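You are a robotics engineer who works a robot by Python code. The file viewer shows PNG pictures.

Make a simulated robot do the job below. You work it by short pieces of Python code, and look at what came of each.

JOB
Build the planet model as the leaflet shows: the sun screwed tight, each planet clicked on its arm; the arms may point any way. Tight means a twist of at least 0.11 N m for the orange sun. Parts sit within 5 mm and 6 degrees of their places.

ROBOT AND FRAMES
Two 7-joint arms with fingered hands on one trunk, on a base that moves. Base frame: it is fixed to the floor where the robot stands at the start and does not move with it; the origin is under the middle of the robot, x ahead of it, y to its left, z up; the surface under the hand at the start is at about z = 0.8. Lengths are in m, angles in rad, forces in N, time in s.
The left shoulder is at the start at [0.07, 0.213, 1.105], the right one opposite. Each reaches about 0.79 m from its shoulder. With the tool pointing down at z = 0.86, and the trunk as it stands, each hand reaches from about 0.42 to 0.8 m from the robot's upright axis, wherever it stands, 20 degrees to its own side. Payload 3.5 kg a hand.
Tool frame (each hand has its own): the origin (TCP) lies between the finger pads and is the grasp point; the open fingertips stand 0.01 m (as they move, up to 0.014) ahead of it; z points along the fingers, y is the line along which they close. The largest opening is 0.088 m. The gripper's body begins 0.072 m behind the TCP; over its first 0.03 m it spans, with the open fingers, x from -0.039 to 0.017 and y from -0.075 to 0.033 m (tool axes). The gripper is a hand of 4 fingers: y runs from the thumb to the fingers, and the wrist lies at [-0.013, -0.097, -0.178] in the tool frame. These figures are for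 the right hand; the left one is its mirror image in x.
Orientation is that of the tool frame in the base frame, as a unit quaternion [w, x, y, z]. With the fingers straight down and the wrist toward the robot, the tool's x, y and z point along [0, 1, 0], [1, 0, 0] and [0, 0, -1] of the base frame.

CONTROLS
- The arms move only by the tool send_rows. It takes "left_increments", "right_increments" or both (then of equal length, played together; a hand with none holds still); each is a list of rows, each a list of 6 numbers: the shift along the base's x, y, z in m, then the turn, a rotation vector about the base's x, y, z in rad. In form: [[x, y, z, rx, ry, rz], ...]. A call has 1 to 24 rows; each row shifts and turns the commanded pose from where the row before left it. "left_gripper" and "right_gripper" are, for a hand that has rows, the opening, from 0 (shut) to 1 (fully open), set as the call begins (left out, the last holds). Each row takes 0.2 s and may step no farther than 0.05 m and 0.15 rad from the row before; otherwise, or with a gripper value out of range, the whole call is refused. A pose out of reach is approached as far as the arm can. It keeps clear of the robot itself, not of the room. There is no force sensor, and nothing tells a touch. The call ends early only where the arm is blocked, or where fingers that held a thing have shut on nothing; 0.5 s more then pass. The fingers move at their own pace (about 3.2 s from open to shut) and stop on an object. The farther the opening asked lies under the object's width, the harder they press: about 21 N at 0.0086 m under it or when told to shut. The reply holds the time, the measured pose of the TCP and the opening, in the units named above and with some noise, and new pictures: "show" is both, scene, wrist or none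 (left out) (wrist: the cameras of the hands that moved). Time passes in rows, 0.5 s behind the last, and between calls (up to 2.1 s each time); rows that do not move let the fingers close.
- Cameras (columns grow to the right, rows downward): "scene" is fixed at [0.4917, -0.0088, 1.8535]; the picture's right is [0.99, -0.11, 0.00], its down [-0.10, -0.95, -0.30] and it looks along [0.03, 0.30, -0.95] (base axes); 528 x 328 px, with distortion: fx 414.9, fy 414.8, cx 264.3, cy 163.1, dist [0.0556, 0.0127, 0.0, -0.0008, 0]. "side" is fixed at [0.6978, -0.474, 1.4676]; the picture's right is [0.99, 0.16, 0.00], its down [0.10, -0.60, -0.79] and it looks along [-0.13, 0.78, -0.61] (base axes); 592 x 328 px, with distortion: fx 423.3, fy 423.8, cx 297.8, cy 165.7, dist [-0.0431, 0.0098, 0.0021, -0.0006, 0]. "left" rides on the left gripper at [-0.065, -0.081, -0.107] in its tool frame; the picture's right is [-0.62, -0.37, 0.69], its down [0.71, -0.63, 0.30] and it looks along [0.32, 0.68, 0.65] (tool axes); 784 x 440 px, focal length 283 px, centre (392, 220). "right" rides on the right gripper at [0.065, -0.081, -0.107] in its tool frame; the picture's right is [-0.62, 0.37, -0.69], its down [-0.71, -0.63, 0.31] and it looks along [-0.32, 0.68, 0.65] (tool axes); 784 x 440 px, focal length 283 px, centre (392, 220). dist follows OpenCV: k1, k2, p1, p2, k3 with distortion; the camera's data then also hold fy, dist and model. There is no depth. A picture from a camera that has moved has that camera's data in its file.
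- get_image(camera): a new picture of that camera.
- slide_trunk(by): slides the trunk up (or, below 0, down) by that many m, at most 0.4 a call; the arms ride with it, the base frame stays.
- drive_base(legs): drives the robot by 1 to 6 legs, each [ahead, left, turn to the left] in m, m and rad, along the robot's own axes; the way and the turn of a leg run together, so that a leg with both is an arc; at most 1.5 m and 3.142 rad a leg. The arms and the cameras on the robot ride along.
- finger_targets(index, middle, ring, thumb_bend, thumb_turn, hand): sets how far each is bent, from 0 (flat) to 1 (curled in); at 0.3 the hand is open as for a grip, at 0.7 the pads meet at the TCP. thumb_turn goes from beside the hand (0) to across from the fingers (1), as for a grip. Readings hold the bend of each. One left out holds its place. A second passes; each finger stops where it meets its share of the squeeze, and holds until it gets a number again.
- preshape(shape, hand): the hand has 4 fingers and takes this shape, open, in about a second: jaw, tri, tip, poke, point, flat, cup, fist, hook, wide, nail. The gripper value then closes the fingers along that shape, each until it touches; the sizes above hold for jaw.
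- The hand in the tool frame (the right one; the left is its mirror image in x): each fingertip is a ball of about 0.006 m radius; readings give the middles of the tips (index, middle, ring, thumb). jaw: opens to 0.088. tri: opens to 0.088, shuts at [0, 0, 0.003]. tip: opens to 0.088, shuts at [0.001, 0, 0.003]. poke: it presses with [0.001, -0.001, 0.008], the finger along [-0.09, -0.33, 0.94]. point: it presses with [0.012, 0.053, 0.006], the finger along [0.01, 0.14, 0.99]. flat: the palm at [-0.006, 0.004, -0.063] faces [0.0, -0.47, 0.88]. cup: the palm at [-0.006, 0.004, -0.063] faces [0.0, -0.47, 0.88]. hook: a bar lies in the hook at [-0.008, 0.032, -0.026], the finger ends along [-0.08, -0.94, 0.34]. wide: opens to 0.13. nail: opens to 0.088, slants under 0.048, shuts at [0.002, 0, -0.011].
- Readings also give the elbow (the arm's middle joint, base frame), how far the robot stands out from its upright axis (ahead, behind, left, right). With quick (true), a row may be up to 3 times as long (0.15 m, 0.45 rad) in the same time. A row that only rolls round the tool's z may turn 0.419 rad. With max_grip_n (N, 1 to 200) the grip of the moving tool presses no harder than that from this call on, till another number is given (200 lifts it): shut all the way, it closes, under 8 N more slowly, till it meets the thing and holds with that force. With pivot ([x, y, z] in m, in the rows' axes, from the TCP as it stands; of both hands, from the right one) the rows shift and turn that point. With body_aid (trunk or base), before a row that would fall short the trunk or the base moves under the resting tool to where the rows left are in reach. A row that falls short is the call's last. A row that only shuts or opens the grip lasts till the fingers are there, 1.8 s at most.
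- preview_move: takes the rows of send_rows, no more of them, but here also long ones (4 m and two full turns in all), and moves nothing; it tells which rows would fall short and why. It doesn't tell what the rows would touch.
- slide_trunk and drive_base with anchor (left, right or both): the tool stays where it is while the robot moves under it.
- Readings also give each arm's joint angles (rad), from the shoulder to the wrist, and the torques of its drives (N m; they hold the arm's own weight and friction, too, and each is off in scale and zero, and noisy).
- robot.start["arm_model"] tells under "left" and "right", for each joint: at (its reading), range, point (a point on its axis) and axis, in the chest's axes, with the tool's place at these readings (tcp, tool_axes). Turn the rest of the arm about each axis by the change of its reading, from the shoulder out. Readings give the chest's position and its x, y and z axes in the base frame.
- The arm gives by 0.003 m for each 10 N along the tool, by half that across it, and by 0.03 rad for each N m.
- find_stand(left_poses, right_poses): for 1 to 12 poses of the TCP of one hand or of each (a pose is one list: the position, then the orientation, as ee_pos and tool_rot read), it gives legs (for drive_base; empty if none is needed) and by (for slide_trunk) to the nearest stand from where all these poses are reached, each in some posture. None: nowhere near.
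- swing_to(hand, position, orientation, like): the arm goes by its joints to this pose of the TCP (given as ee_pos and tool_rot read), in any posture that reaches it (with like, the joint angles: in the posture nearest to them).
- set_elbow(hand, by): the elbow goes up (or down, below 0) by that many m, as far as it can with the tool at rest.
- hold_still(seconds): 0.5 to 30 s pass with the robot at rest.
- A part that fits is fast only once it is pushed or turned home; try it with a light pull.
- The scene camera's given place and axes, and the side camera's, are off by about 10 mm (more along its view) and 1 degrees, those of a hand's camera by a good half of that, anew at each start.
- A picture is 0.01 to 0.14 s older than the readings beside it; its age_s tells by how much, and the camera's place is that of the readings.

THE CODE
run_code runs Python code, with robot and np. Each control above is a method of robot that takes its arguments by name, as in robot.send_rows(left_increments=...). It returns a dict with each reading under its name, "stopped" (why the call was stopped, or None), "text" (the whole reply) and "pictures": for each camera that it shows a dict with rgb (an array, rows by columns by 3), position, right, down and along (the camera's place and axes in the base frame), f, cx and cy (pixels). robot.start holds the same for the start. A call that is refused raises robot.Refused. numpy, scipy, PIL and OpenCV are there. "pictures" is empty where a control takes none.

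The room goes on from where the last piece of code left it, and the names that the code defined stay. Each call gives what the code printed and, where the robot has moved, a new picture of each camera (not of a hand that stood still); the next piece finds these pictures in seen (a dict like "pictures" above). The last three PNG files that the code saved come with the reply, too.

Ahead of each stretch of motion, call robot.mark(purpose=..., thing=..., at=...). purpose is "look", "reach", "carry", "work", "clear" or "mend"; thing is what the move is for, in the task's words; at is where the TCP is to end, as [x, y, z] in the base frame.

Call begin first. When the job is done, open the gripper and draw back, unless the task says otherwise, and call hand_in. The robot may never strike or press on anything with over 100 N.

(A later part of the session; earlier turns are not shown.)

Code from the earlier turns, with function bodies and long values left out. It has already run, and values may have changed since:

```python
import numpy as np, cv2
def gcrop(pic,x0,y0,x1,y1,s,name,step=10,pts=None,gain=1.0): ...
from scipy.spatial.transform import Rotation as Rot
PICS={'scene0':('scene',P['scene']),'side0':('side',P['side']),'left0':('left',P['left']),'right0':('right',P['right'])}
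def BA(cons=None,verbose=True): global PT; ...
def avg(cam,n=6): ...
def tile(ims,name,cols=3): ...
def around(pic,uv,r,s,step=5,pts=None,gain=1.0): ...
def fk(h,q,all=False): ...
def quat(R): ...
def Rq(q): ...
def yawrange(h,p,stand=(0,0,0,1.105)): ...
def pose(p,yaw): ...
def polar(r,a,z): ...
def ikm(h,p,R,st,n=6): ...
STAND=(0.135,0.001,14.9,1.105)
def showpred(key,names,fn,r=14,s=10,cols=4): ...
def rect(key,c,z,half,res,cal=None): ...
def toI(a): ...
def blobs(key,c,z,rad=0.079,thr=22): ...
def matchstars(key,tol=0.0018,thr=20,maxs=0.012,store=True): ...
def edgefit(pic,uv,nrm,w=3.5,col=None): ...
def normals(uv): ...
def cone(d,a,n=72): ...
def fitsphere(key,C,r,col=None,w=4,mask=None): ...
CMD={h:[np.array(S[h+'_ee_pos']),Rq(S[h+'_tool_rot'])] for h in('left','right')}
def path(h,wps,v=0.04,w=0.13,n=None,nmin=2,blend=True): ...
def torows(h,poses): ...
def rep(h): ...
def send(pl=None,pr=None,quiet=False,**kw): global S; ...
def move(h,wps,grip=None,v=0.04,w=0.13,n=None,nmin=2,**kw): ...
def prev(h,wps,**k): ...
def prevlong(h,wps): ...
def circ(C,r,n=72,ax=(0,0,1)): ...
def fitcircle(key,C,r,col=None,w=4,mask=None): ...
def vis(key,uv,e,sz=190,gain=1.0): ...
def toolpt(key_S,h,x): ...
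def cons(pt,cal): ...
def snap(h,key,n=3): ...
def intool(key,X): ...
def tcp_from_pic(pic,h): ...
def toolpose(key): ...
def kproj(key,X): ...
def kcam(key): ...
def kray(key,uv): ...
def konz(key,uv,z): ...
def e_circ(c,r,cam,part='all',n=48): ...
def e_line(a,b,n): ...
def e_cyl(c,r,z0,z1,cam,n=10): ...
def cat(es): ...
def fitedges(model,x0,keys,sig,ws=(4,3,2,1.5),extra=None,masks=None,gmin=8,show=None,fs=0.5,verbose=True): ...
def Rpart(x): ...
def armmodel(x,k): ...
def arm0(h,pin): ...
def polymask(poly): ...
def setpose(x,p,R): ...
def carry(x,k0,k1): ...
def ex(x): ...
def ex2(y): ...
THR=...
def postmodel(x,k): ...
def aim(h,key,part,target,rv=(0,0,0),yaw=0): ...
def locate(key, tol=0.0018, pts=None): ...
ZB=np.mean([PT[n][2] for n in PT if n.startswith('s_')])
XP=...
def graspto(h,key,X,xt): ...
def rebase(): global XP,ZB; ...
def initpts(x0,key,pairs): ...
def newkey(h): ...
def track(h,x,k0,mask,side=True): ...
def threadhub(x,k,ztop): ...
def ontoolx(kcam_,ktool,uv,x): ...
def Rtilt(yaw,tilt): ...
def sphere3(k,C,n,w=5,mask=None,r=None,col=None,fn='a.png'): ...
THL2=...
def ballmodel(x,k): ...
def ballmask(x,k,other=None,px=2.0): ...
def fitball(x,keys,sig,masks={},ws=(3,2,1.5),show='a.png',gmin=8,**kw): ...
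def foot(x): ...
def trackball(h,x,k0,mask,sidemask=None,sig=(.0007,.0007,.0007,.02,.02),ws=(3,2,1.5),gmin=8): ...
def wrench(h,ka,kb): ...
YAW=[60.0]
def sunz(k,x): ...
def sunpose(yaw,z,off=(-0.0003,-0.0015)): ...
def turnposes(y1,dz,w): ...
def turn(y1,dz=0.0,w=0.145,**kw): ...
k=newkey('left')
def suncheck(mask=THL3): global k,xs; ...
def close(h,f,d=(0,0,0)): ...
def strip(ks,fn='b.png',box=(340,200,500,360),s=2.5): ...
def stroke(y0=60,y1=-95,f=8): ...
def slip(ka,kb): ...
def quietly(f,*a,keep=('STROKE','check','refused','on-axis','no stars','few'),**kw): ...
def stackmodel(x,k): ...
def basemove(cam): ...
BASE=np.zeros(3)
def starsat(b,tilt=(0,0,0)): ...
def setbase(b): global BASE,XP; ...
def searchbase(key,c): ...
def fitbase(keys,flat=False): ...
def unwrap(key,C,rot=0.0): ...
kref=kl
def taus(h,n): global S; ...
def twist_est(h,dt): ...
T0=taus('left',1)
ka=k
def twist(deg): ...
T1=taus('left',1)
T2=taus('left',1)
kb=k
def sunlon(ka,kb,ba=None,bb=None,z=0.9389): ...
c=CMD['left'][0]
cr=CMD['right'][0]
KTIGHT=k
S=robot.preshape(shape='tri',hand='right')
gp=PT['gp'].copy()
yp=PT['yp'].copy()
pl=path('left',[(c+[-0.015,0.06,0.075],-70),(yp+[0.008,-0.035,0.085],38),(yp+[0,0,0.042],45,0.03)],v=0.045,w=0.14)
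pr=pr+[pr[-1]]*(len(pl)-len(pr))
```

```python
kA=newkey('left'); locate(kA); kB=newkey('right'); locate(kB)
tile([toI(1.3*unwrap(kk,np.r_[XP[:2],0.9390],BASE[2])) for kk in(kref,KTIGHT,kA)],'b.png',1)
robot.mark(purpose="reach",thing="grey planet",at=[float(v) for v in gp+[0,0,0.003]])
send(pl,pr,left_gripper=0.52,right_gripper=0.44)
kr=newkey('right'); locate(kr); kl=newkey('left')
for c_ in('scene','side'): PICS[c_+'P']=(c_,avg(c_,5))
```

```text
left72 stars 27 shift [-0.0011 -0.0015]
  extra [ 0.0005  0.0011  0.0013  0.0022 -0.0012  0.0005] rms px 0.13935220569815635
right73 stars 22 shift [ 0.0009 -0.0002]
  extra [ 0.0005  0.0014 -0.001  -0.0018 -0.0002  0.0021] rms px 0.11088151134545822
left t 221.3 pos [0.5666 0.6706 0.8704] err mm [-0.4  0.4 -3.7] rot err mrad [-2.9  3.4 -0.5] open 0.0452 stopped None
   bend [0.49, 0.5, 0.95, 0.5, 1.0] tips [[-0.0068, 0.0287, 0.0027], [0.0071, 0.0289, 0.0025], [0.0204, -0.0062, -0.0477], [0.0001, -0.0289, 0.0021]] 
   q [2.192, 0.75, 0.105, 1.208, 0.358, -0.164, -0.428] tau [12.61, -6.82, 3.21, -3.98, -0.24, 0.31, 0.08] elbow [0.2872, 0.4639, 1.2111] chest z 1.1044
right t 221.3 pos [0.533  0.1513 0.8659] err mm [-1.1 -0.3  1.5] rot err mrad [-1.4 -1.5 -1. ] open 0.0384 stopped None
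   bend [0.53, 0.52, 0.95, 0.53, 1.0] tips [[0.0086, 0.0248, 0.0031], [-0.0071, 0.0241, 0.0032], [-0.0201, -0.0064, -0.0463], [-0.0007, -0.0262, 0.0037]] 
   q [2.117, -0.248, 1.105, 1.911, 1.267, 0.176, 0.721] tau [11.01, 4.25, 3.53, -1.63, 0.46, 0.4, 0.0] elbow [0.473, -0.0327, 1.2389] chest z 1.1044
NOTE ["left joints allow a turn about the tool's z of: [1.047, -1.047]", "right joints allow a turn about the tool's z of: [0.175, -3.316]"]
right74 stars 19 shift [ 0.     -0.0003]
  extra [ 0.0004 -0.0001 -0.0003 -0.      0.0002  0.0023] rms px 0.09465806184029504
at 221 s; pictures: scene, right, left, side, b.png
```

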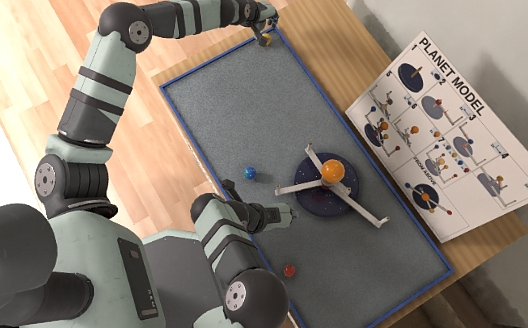

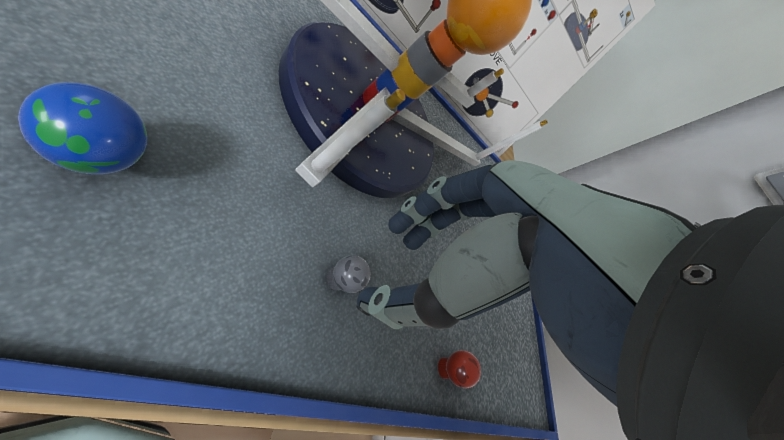

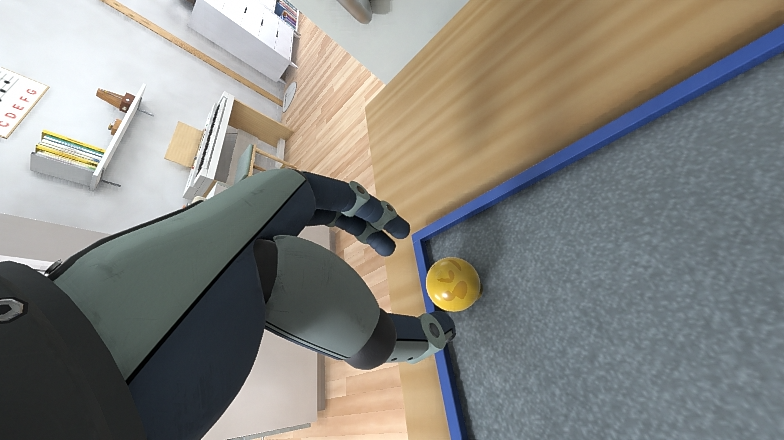

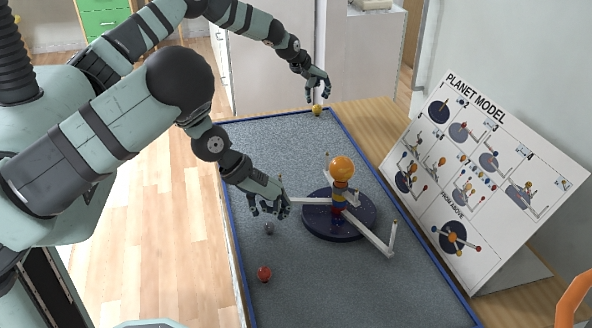

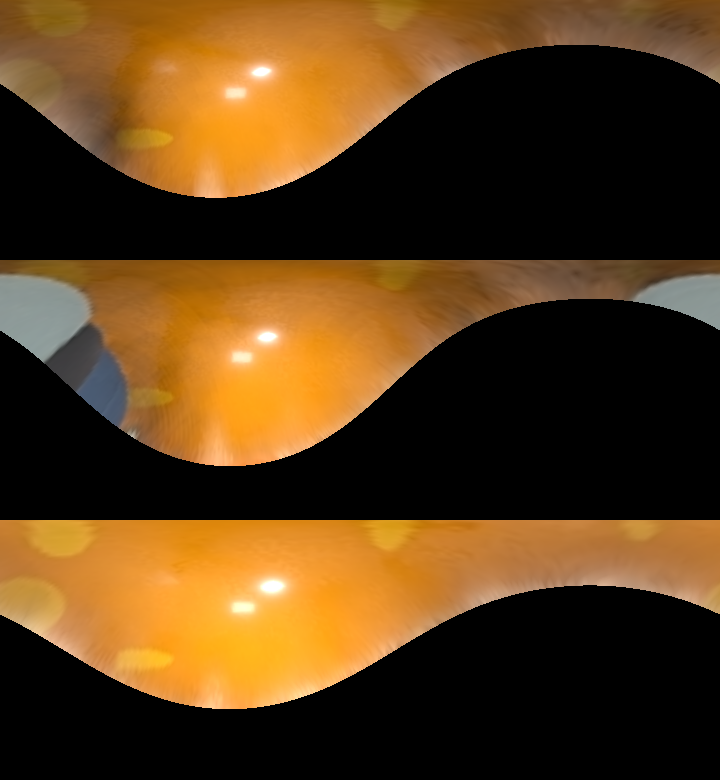

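```python
XPL={}
ZM=ZB-0.018
XPL['gp']=fitball(np.r_[PT['gp'],0,0,0,.012,PT['gp'][2]-ZM,.008],['right2','right3','right73',kr],[.001,.001,.001,0,0,0,.001,.001,.002],{kr:THR},show='a.png',gmin=6,ws=(2.5,2,1.5))
XPL['rp']=fitball(np.r_[PT['rp'],0,0,0,.0133,PT['rp'][2]-ZM,.008],['right2','right3','right10',kr],[.001,.001,.001,0,0,0,.001,.001,.002],show=None)
XPL['yp']=fitball(np.r_[PT['yp'],0,0,0,.0158,PT['yp'][2]-ZM,.008],['left10','left1',kl],[.001,.001,.001,0,0,0,.001,.001,.002],show=None)
XPL['bp']=fitball(np.r_[PT['bp'],0,0,0,.0164,PT['bp'][2]-ZM,.008],['left0','right0','right1','side0',kr],[.001,.001,.001,0,0,0,.001,.001,.001],show=None)
def pinmodel(x,k):
    cam=kcam(k); c=x[:2]; zs,hp,rr,rp=x[2:6]; up=cam[2]>zs
    return cat([e_cyl(c,rr,zs-0.017,zs-0.001,cam,10),e_cyl(c,rp,zs+0.003,zs+hp-0.001,cam,3),e_circ([*c,zs+hp-0.0006],rp,cam,'far' if up else 'near',14),e_circ([*c,zs],rp,cam,'near',14)])
PIN={}
for n,L,a,ks in [('gp',.0549,-50,['right73',kr,'sideP','sceneP']),('yp',.0902,114,['left72','left71','left67','sideP','sceneP']),('bp',.128,191,['left72','left71',kr,'sceneP']),('rp',.1633,-47,[kr,'sideP','sceneP'])]:
    PIN[n]=np.r_[XP[:2]+L*np.array([np.cos(np.radians(a)),np.sin(np.radians(a))]),0.9145,0.0075,.004,.0027]
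ims=[]
for n,ks in [('gp',['right73',kr,'sideP','sceneP']),('yp',['left72','left71','sideP','sceneP']),('bp',['left72','left71',kr,'sceneP']),('rp',[kr,'sideP','sceneP'])]:
    for kk in ks:
        r=24 if kk[0] in 'lr' else 10; ims.append(around(PICS[kk][1],kproj(kk,PIN[n][:3]),r,140/r,5,kproj(kk,pinmodel(PIN[n],kk)[0])))
tile(ims,'b.png',4)
```

```text
fit [0.5341 0.1512 0.8265 0.     0.     0.     0.0118 0.0173 0.0078] 
 sd [0.0001 0.0001 0.0001 0.     0.     0.     0.0001 0.0002 0.0001] {'right2': (88, 0.42), 'right3': (88, 0.29), 'right73': (75, 0.47), 'right74': (73, 0.48)}
fit [0.5528 0.0263 0.829  0.     0.     0.     0.013  0.0199 0.0076] 
 sd [0.0001 0.0001 0.0001 0.     0.     0.     0.0001 0.0002 0.0001] {'right2': (84, 0.43), 'right3': (90, 0.32), 'right10': (60, 0.44), 'right74': (88, 0.49)}
fit [0.5669 0.6696 0.8321 0.     0.     0.     0.0159 0.0223 0.0074] 
 sd [0.0001 0.0002 0.0002 0.     0.     0.     0.0001 0.0004 0.0003] {'left10': (88, 0.35), 'left1': (78, 0.19), 'left75': (72, 0.25)}
fit [0.4829 0.2787 0.8323 0.     0.     0.     0.0167 0.0236 0.0077] 
 sd [0.0001 0.0001 0.0002 0.     0.     0.     0.     0.0007 0.0006] {'left0': (60, 0.3), 'right0': (60, 0.38), 'right1': (60, 0.63), 'side0': (86, 0.15), 'right74': (60, 0.3)}
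at 221 s; pictures: a.png, b.png
```

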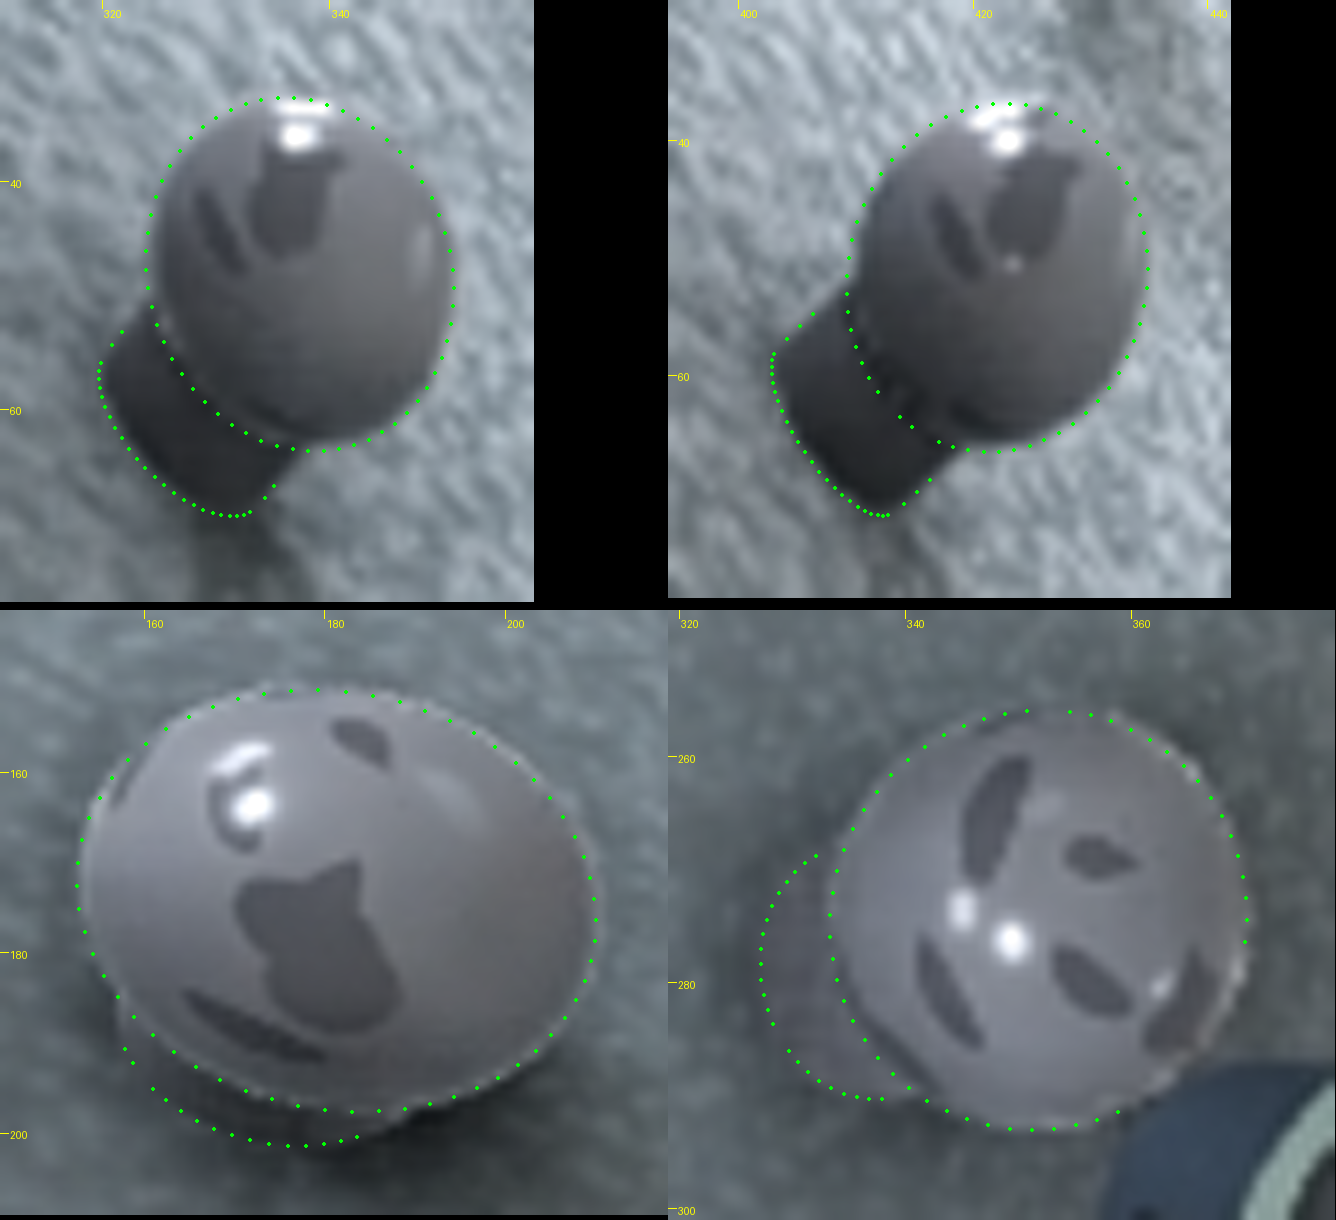

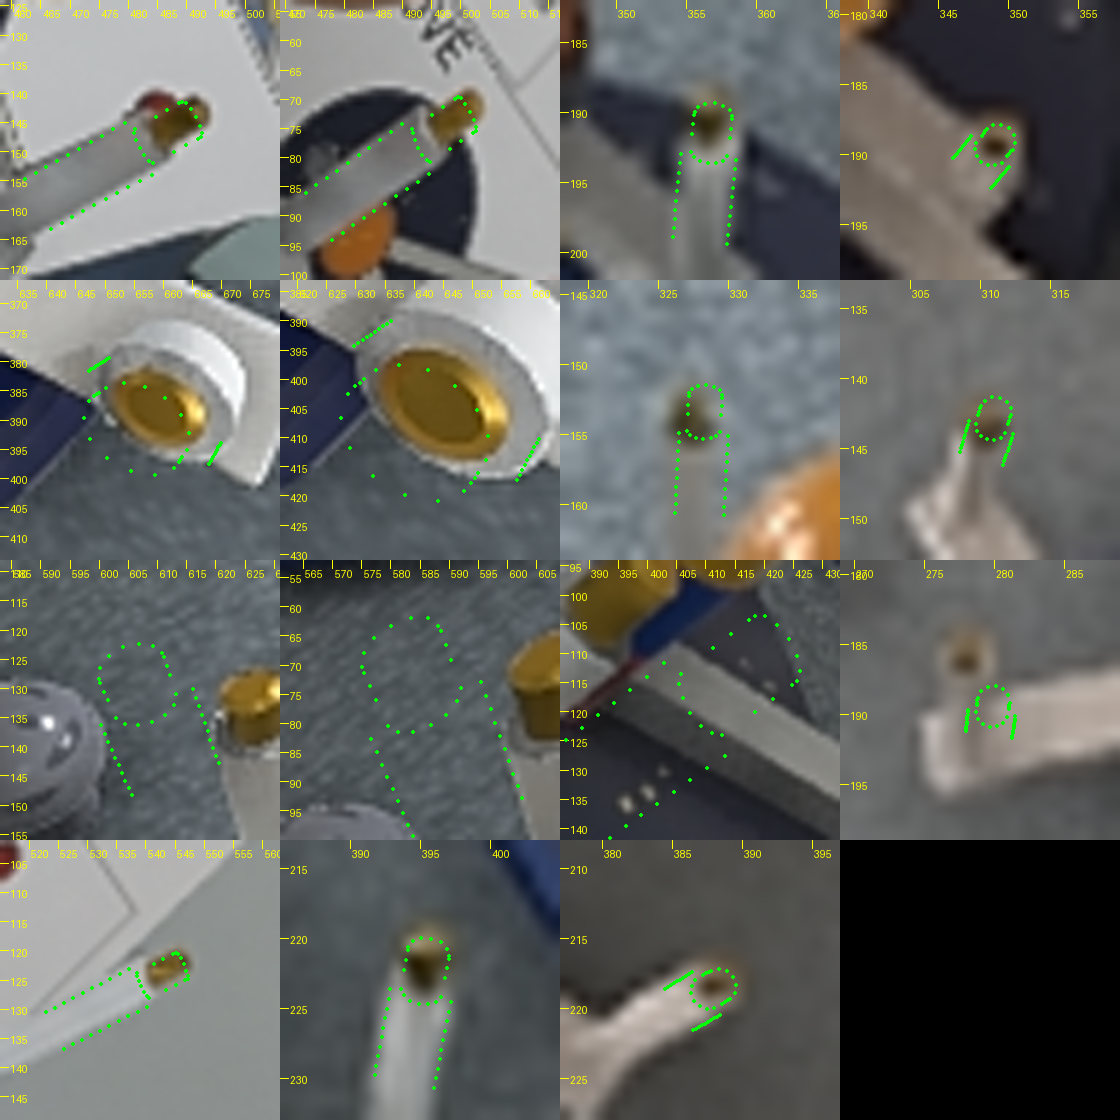

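```python
def tri2(pairs):
    A=np.zeros((3,3));b=np.zeros(3)
    for kk,uv in pairs:
        p,d=kray(kk,uv); M=(np.eye(3)-np.outer(d,d))*(1 if kk[0] in 'lr' else 0.2); A+=M;b+=M@p
    return np.linalg.solve(A,b)
X=tri2([('left72',(627,130.5)),('left71',(608,69)),(kr,(400,93)),('sceneP',(277.9,185.5))]); print(X); PIN['bp'][:3]=X-[0,0,0.0075]
X=tri2([('left72',(659,386.5)),('left71',(644,404)),('sideP',(326.7,152.5)),('sceneP',(310.7,142.7))]); print(X); PIN['yp'][:3]=X-[0,0,0.0075]
PIN['gp'][2]+=0.0015
for n,ks,fn in [('bp',['left72','left71','left67',kr],'a.png'),('gp',['right73',kr,'right66','sideP','sceneP'],'b.png'),('yp',['left72','left71','sideP','sceneP'],None),('rp',[kr,'sideP','sceneP'],None)]:
    ks=[kk for kk in ks if kk!='right66']
    if n!='bp': PIN[n][3:]=PIN['bp'][3:]
    PIN[n]=fitedges(pinmodel,PIN[n],ks,[.001,.001,.001]+([.001,.0005,.0005] if n=='bp' else [0,0,0]),ws=(3,2,1.5),show=fn)
    d=PIN[n][:2]-XP[:2]; print(n,'r',np.hypot(*d),'dir',np.degrees(np.arctan2(d[1],d[0])))
print(intool(kr,XPL['gp'][:3]))
g=graspto('right',kr,XPL['gp'][:3],[0.0005,-0.0007,0.003])
move('right',[(g+[0,0,0.016],None,0.018),(g,None,0.01)])
kr=newkey('right'); locate(kr)
xg0=fitball(XPL['gp'],[kr],[.001,.001,.0005,0,0,0,0,0,0],{kr:polymask([(350,292),(395,283),(428,274),(432,260),(470,225),(530,200),(784,200),(784,440),(350,440)])},show='c.png',gmin=6); print(intool(kr,xg0[:3]),intool(kr,XPL['gp'][:3]))
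```

```text
[0.5462 0.2177 0.919 ]
[0.6359 0.3137 0.9211]
fit [0.5466 0.2171 0.912  0.0075 0.0041 0.0023] 
 sd [0.0001 0.0001 0.0002 0.0003 0.     0.0001] {'left72': (40, 0.41), 'left71': (40, 0.3), 'left67': (40, 0.39), 'right74': (37, 0.31)}
bp r 0.12953134701672442 dir -173.38143524758274
fit [0.7106 0.1906 0.9163 0.0075 0.0041 0.0023] 
 sd [0.0002 0.0001 0.0002 0.     0.     0.    ] {'right73': (40, 0.19), 'right74': (40, 0.21), 'sideP': (40, 0.31), 'sceneP': (40, 0.92)}
gp r 0.05448954945596182 dir -49.5832707551121
fit [0.6371 0.3141 0.9129 0.0075 0.0041 0.0023] 
 sd [0.0001 0.     0.0006 0.     0.     0.    ] {'left72': (40, 0.43), 'left71': (40, 0.83), 'sideP': (40, 0.32), 'sceneP': (40, 0.59)}
yp r 0.09048710295318756 dir 114.92752903862375
fit [0.7865 0.1135 0.9156 0.0075 0.0041 0.0023] 
 sd [0.0003 0.0002 0.0003 0.     0.     0.    ] {'right74': (40, 0.31), 'sideP': (40, 0.2), 'sceneP': (40, 0.4)}
rp r 0.16256801559177386 dir -46.8236644412647
[-0.0003  0.0002  0.0405]
right t 222.6 pos [0.5333 0.1515 0.8268] err mm [-1.8  0.8 -0.2] rot err mrad [-1.4 -1.5 -1. ] open 0.0384 stopped None
   bend [0.53, 0.52, 0.95, 0.53, 1.0] tips [[0.0086, 0.0248, 0.0031], [-0.0071, 0.0241, 0.0032], [-0.0201, -0.0064, -0.0463], [-0.0007, -0.0262, 0.0037]] 
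   q [2.032, -0.295, 1.019, 1.88, 1.23, 0.255, 0.747] tau [11.77, 4.14, 3.26, -1.82, 0.41, 0.3, -0.05] elbow [0.4749, -0.0197, 1.2138] chest z 1.1044
NOTE ["right joints allow a turn about the tool's z of: [0.175, -3.316]"]
right76 stars 12 shift [0.0004 0.0001]
  extra [ 0.0002 -0.     -0.0003  0.0002  0.0003 -0.    ] rms px 0.12105647497302026
fit [0.5336 0.1515 0.8272 0.     0.     0.     0.0118 0.0173 0.0078] 
 sd [0.0003 0.0002 0.0004 0.     0.     0.     0.     0.     0.    ] {'right76': (86, 0.59)}
[ 0.0016 -0.0005  0.0009] [0.0013 0.0001 0.0016]
at 223 s; pictures: scene, right, side, a.png, b.png, c.png
```

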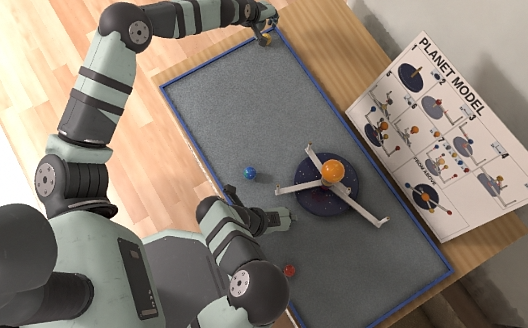

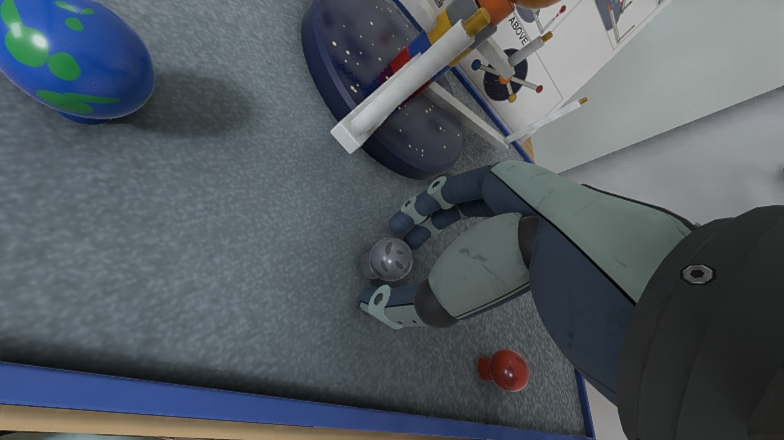

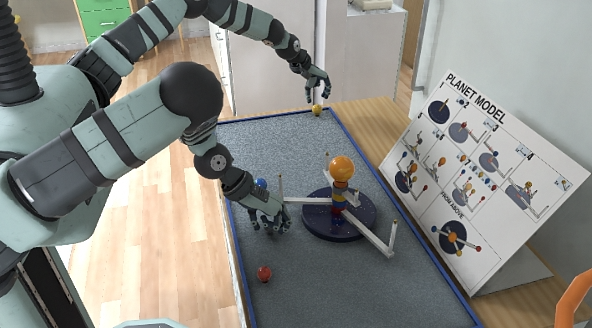

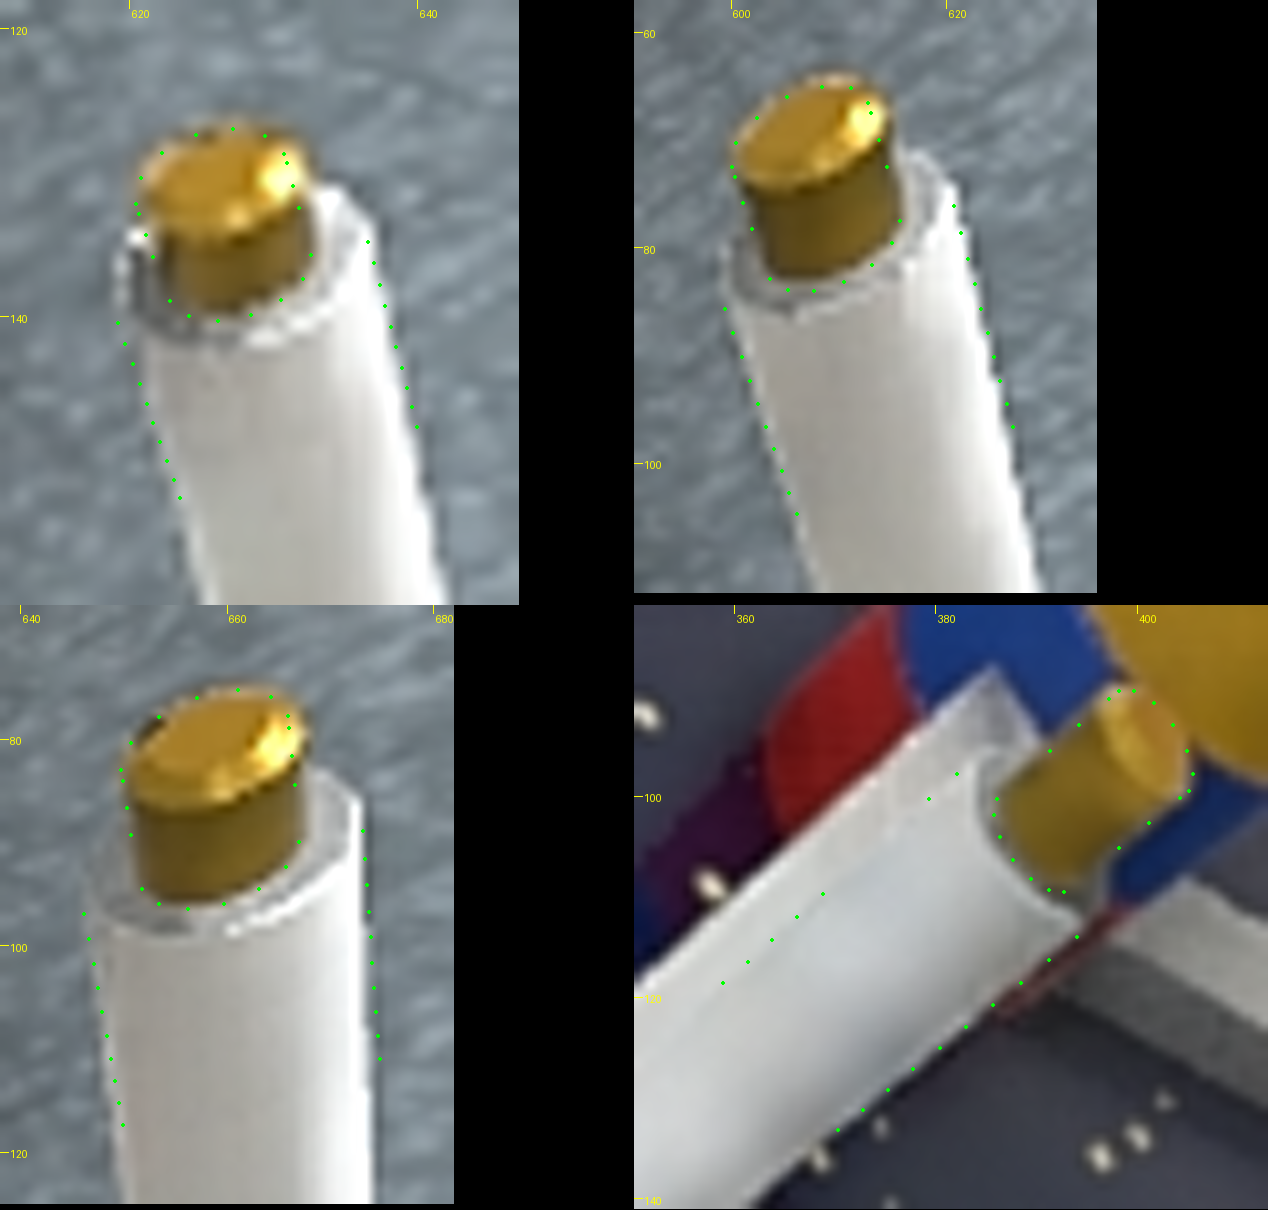

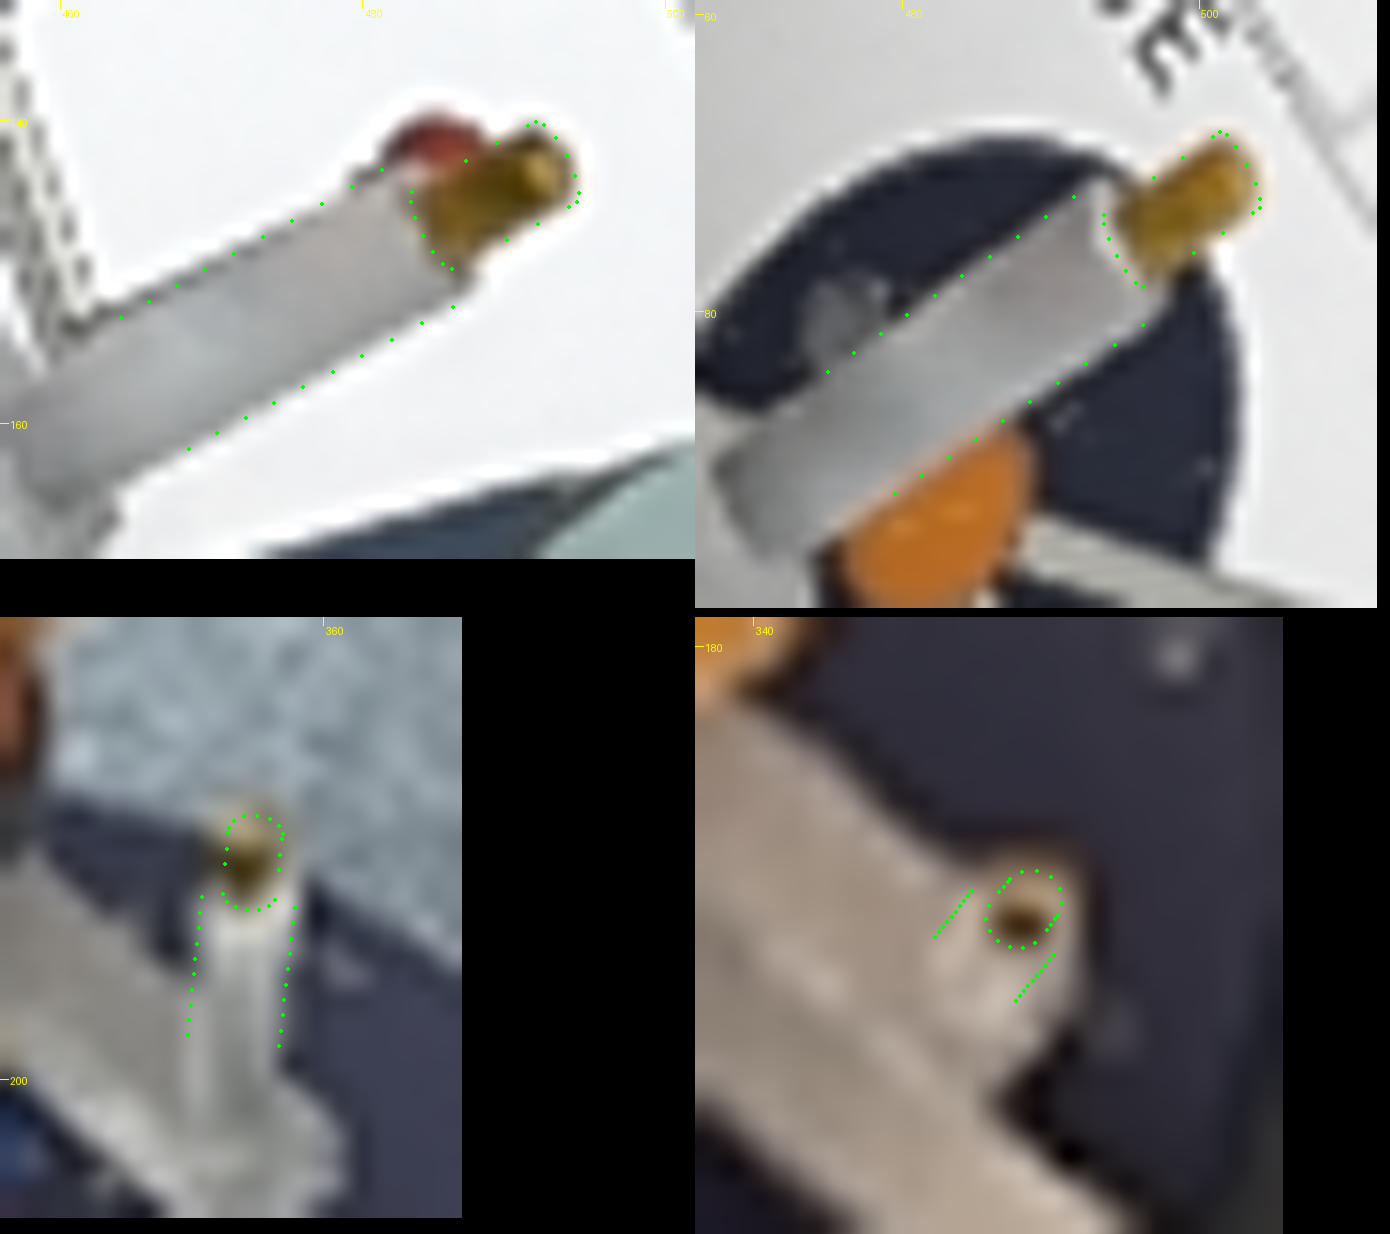

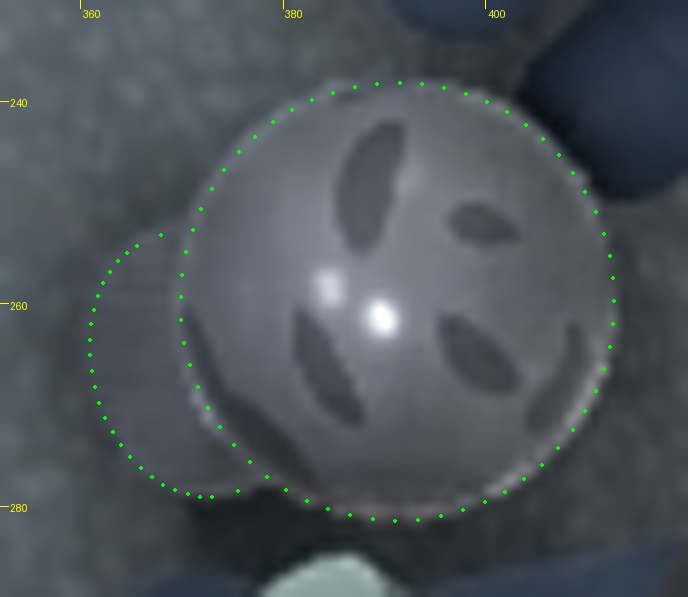

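```python
kg0=kr
g=graspto('right',kr,(xg0[:3]+XPL['gp'][:3])/2,[0.0003,-0.0007,0.003])
move('right',[(g,None)],grip=0.36,n=2)
move('right',[(g,None)],grip=0.0,n=1,max_grip_n=14)
kr=newkey('right'); locate(kr)
strip([kg0,kr],box=(345,215,435,305),s=7)
```

```text
right t 223.5 pos [0.534  0.1517 0.8282] err mm [-1.5 -0.2 -0.5] rot err mrad [-1.4 -1.5 -1. ] open 0.0307 stopped None
   bend [0.56, 0.56, 0.95, 0.57, 1.0] tips [[0.007, 0.0212, 0.0034], [-0.0066, 0.0225, 0.0025], [-0.0212, -0.006, -0.0473], [-0.0003, -0.0206, 0.0022]] 
   q [2.035, -0.293, 1.021, 1.873, 1.229, 0.25, 0.74] tau [11.71, 3.99, 3.67, -1.37, 0.47, 0.36, -0.02] elbow [0.477, -0.0182, 1.2147] chest z 1.1044
NOTE ["right joints allow a turn about the tool's z of: [0.175, -3.316]"]
right t 225.0 pos [0.534  0.1517 0.8281] err mm [-1.5 -0.2 -0.6] rot err mrad [-1.4 -1.5 -1. ] open 0.0157 stopped None
   bend [0.64, 0.64, 0.98, 0.62, 1.0] tips [[0.0084, 0.0128, 0.0042], [-0.0077, 0.0127, 0.0036], [-0.0201, -0.006, -0.0498], [-0.0003, -0.0148, 0.0022]] 
   q [2.035, -0.293, 1.021, 1.873, 1.229, 0.25, 0.74] tau [11.26, 3.38, 3.51, -1.67, 0.47, 0.29, -0.03] elbow [0.477, -0.0182, 1.2147] chest z 1.1044
NOTE ["right joints allow a turn about the tool's z of: [0.175, -3.316]"]
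right77 stars 13 shift [-0.0016 -0.    ]
  extra [ 0.0006 -0.0004  0.0006 -0.0001 -0.0003  0.0014] rms px 0.3011525303943801
at 225 s; pictures: scene, right, side, b.png
```

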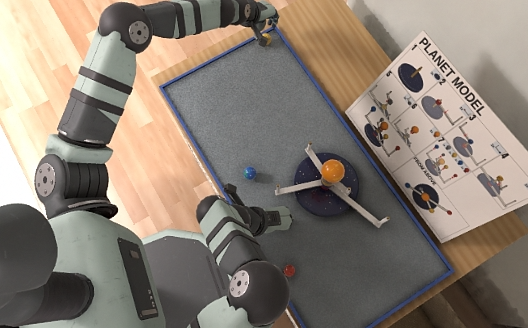

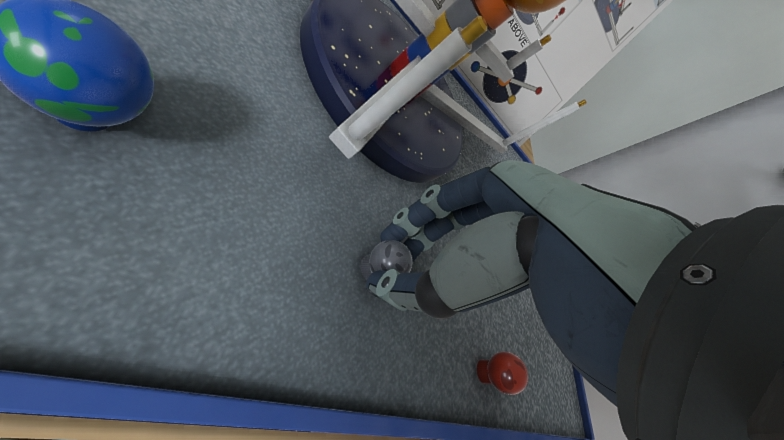

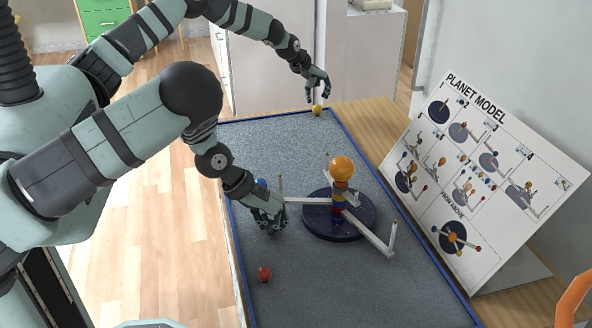

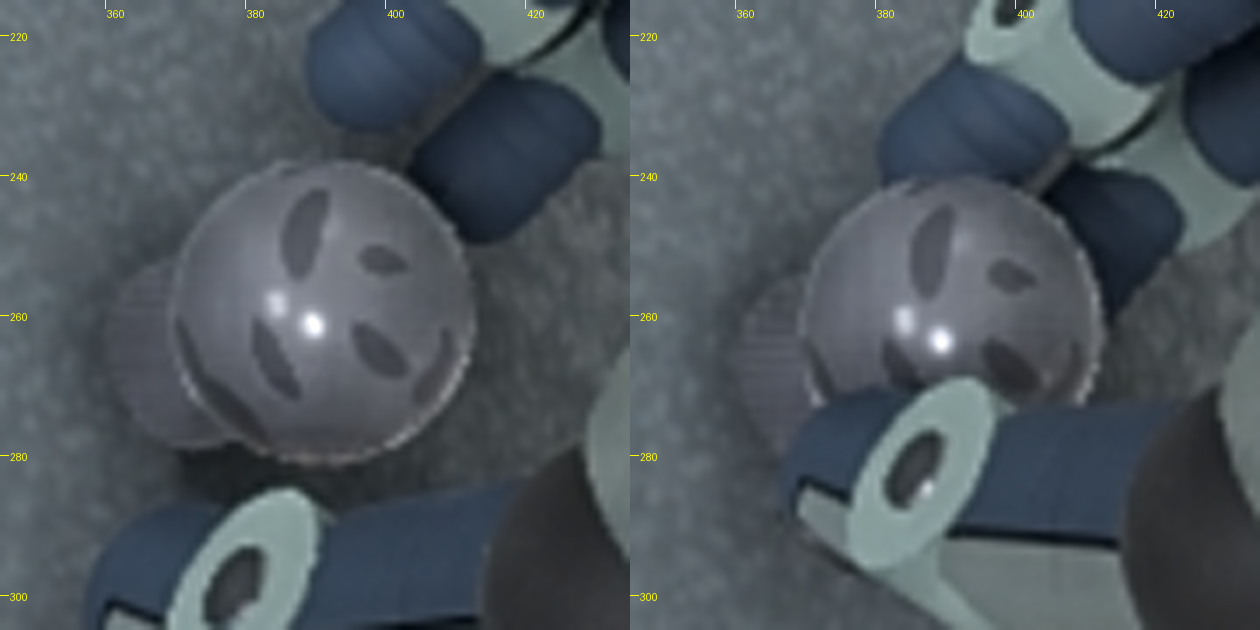

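```python
kg1=kr
THRG=polymask([(364,280),(371,270),(386,268),(397,266),(402,271),(428,271),(432,260),(470,225),(530,200),(784,200),(784,440),(364,440)])
xg1=fitball(np.r_[konz(kg1,(391,261.5),xg0[2]),0,0,0,xg0[6:]],[kg1],[.001,.001,.0004,.02,.02,0,0,0,0],{kg1:THRG},show=None,gmin=6); print(intool(kg1,xg1[:3]))
pn=PIN['gp']; c=CMD['right'][0]
robot.mark(purpose="carry",thing="grey planet",at=[float(pn[0]),float(pn[1]),0.936])
move('right',[(c+[0,0,0.015],5,0.012),(c+[0.015,-0.012,0.08],10),([0.62,0.135,0.965],26),([pn[0]-0.003,pn[1]-0.015,0.972],39,0.03),([pn[0]+0.001,pn[1]+0.001,0.956],40,0.012)],v=0.035)
xp,kr=trackball('right',xg1,kg1,THRG,sig=(.0004,.0004,.0004,.02,.02),gmin=6)
for c_ in('scene','side'): PICS[c_+'P']=(c_,avg(c_,3))
PIN['gp']=fitedges(pinmodel,PIN['gp'],['right73','right74',kr],[.001,.001,.001,0,0,0],ws=(3,2,1.5),masks={kr:lambda uv:uv[:,0]<360}); print(foot(xp)-PIN['gp'][:3])
gcrop(PICS[kr][1],300,215,435,315,8,'b.png',10,kproj(kr,pinmodel(PIN['gp'],kr)[0]),1.3)
```

```text
fit [0.5353 0.152  0.8274 0.0008 0.0106 0.     0.0118 0.0173 0.0078] 
 sd [0.0004 0.0002 0.0004 0.0136 0.0169 0.     0.     0.     0.    ] {'right77': (57, 0.36)}
[ 0.0007 -0.0005  0.002 ]
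right t 227.8 pos [0.7112 0.1918 0.9572] err mm [-0.4  0.2  1.2] rot err mrad [-4.5 -0.1 -5.4] open 0.0156 stopped None
   bend [0.64, 0.64, 1.0, 0.62, 1.0] tips [[0.0084, 0.0128, 0.0042], [-0.0077, 0.0127, 0.0036], [-0.0211, -0.0035, -0.0547], [-0.0003, -0.0148, 0.0022]] 
   q [2.107, 0.033, 0.977, 1.307, 0.73, -0.14, -0.576] tau [15.49, 2.21, 4.18, -2.96, -0.69, 0.42, 0.03] elbow [0.5111, -0.1055, 1.2427] chest z 1.1044
NOTE ["right joints allow a turn about the tool's z of: [0.698, -1.222]"]
right78 stars 23 shift [-0.     -0.0007]
  extra [ 0.      0.0005  0.0002 -0.0003 -0.0004  0.0038] rms px 0.23580568690796852
>> right78 centre [0.7115 0.1923 0.9563] tilt deg [-0.9  1.1] foot [0.7111 0.1921 0.939 ] in tool [ 0.0008 -0.0005  0.0019] tcp [0.7123 0.192  0.9582] tcp-cmd [0.0008 0.0005 0.0022]
fit [0.7103 0.1905 0.9164 0.0075 0.0041 0.0023] 
 sd [0.0003 0.0001 0.0002 0.     0.     0.    ] {'right73': (40, 0.21), 'right74': (40, 0.19), 'right78': (40, 0.3)}
[0.0008 0.0016 0.0225]
at 228 s; pictures: scene, right, side, a.png, b.png
```

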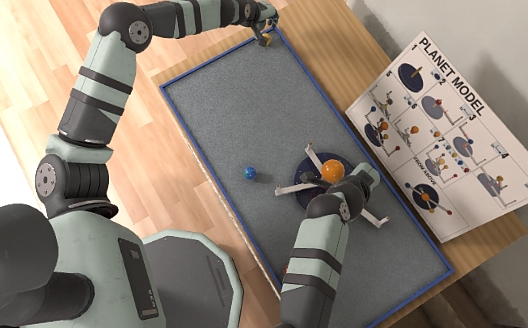

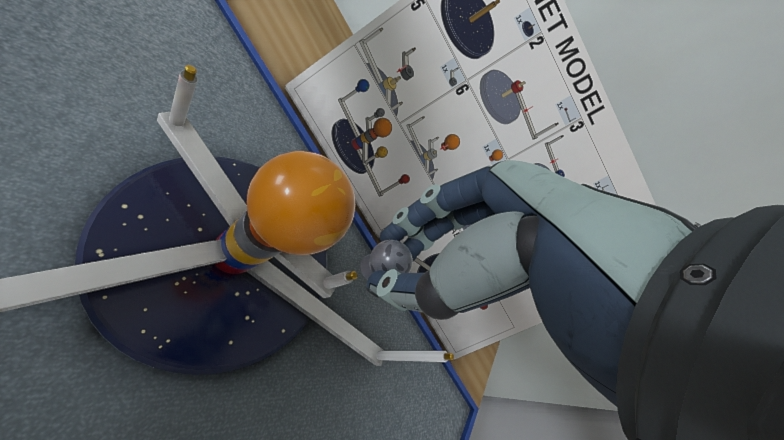

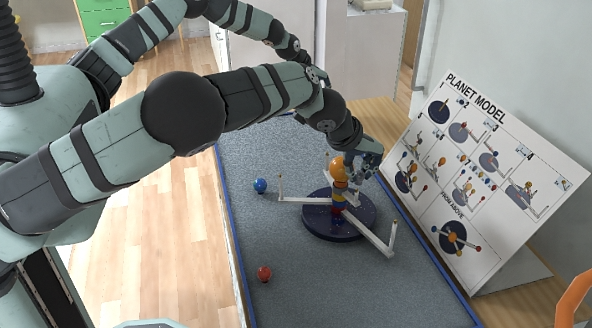

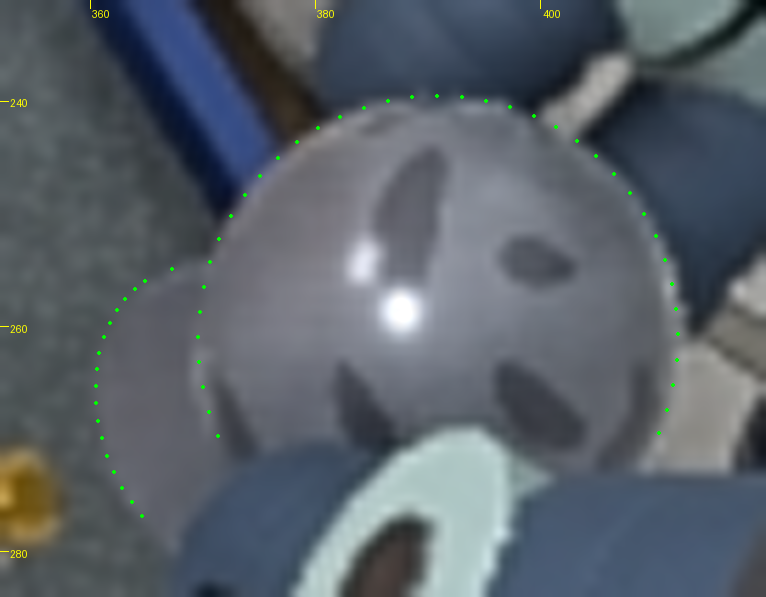

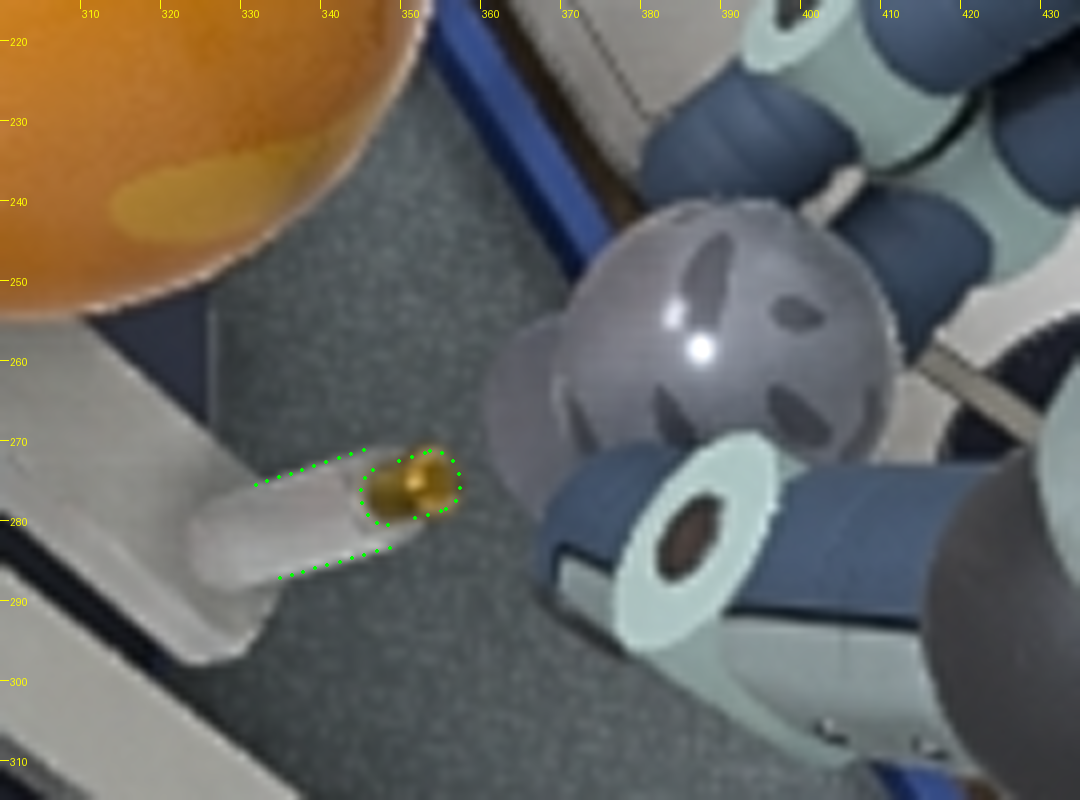

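```python
x=XPL['gp'].copy(); x[:3]=konz(kg0,kproj(kg0,xg0[:3]),x[2])
xg0=fitball(x,[kg0],[.001,.001,0,0,0,0,.0005,0,.0005],{kg0:polymask([(350,292),(395,283),(428,274),(432,260),(470,225),(530,200),(784,200),(784,440),(350,440)])},show=None,gmin=6)
xg1=fitball(np.r_[konz(kg1,(391,261.5),xg0[2]),0,0,0,xg0[6:]],[kg1],[.001,.001,.0002,.02,.02,0,0,0,0],{kg1:THRG},show=None,gmin=6); print(intool(kg0,xg0[:3]),intool(kg1,xg1[:3]))
xp=fitball(carry(xg1,kg1,kr),[kr],[.0003,.0003,.0003,.02,.02,0,0,0,0],{kr:THRG},show=None,gmin=6); print(intool(kr,xp[:3]),foot(xp)-PIN['gp'][:3])
pn=PIN['gp']
pa,Ra=aim('right',kr,foot(xp),[pn[0],pn[1],pn[2]+0.0075+0.003],-0.5*np.r_[xp[3:5],0])
move('right',[(pa+[0,0,0.005],Ra,0.005),(pa,Ra,0.003)])
xp,kr=trackball('right',xp,kr,THRG,sig=(.0002,.0002,.0002,.01,.01),gmin=6); print(foot(xp)-pn[:3]); kfree=kr
gcrop(PICS[kr][1],300,215,435,315,8,'b.png',10,kproj(kr,pinmodel(pn,kr)[0]),1.3)
```

```text
fit [0.5342 0.1513 0.8265 0.     0.     0.     0.0122 0.0173 0.0081] 
 sd [0.0001 0.0001 0.     0.     0.     0.     0.0001 0.     0.0001] {'right76': (85, 0.2)}
fit [ 0.5359  0.1514  0.8265 -0.0031 -0.0011  0.      0.0122  0.0173  0.0081] 
 sd [0.0002 0.0002 0.0002 0.0129 0.0159 0.     0.     0.     0.    ] {'right77': (56, 0.15)}
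[0.0013 0.0002 0.0016] [ 0.     -0.      0.0029]
fit [ 0.7123  0.1921  0.9554 -0.0102  0.0035  0.6052  0.0122  0.0173  0.0081] 
 sd [0.0002 0.0001 0.0002 0.0137 0.0151 0.     0.     0.     0.    ] {'right78': (56, 0.23)}
[0.0001 0.     0.0028] [0.0019 0.0014 0.0216]
right t 229.2 pos [0.7091 0.1903 0.9456] err mm [-0.5  0.3  0.7] rot err mrad [-1.5  0.1  1.7] open 0.0158 stopped None
   bend [0.64, 0.64, 1.0, 0.62, 1.0] tips [[0.0084, 0.0128, 0.0042], [-0.0077, 0.0127, 0.0036], [-0.0213, -0.0026, -0.0544], [-0.0003, -0.0148, 0.0022]] 
   q [2.075, 0.058, 0.997, 1.337, 0.73, -0.094, -0.593] tau [16.13, 2.54, 4.39, -3.07, -0.67, 0.31, -0.04] elbow [0.5149, -0.1116, 1.2367] chest z 1.1048
NOTE ["right joints allow a turn about the tool's z of: [0.873, -1.396]"]
right79 stars 23 shift [ 0.0006 -0.0003]
  extra [-0.0004  0.0002 -0.0003 -0.0004  0.      0.0035] rms px 0.0793682097133034
>> right79 centre [0.7097 0.1903 0.9445] tilt deg [-0.4  0.1] foot [0.7096 0.1902 0.9272] in tool [0.0001 0.0001 0.0028] tcp [0.7097 0.1902 0.9473] tcp-cmd [0.0001 0.0002 0.0025]
[-0.0007 -0.0003  0.0108]
at 229 s; pictures: scene, right, side, a.png, b.png
```

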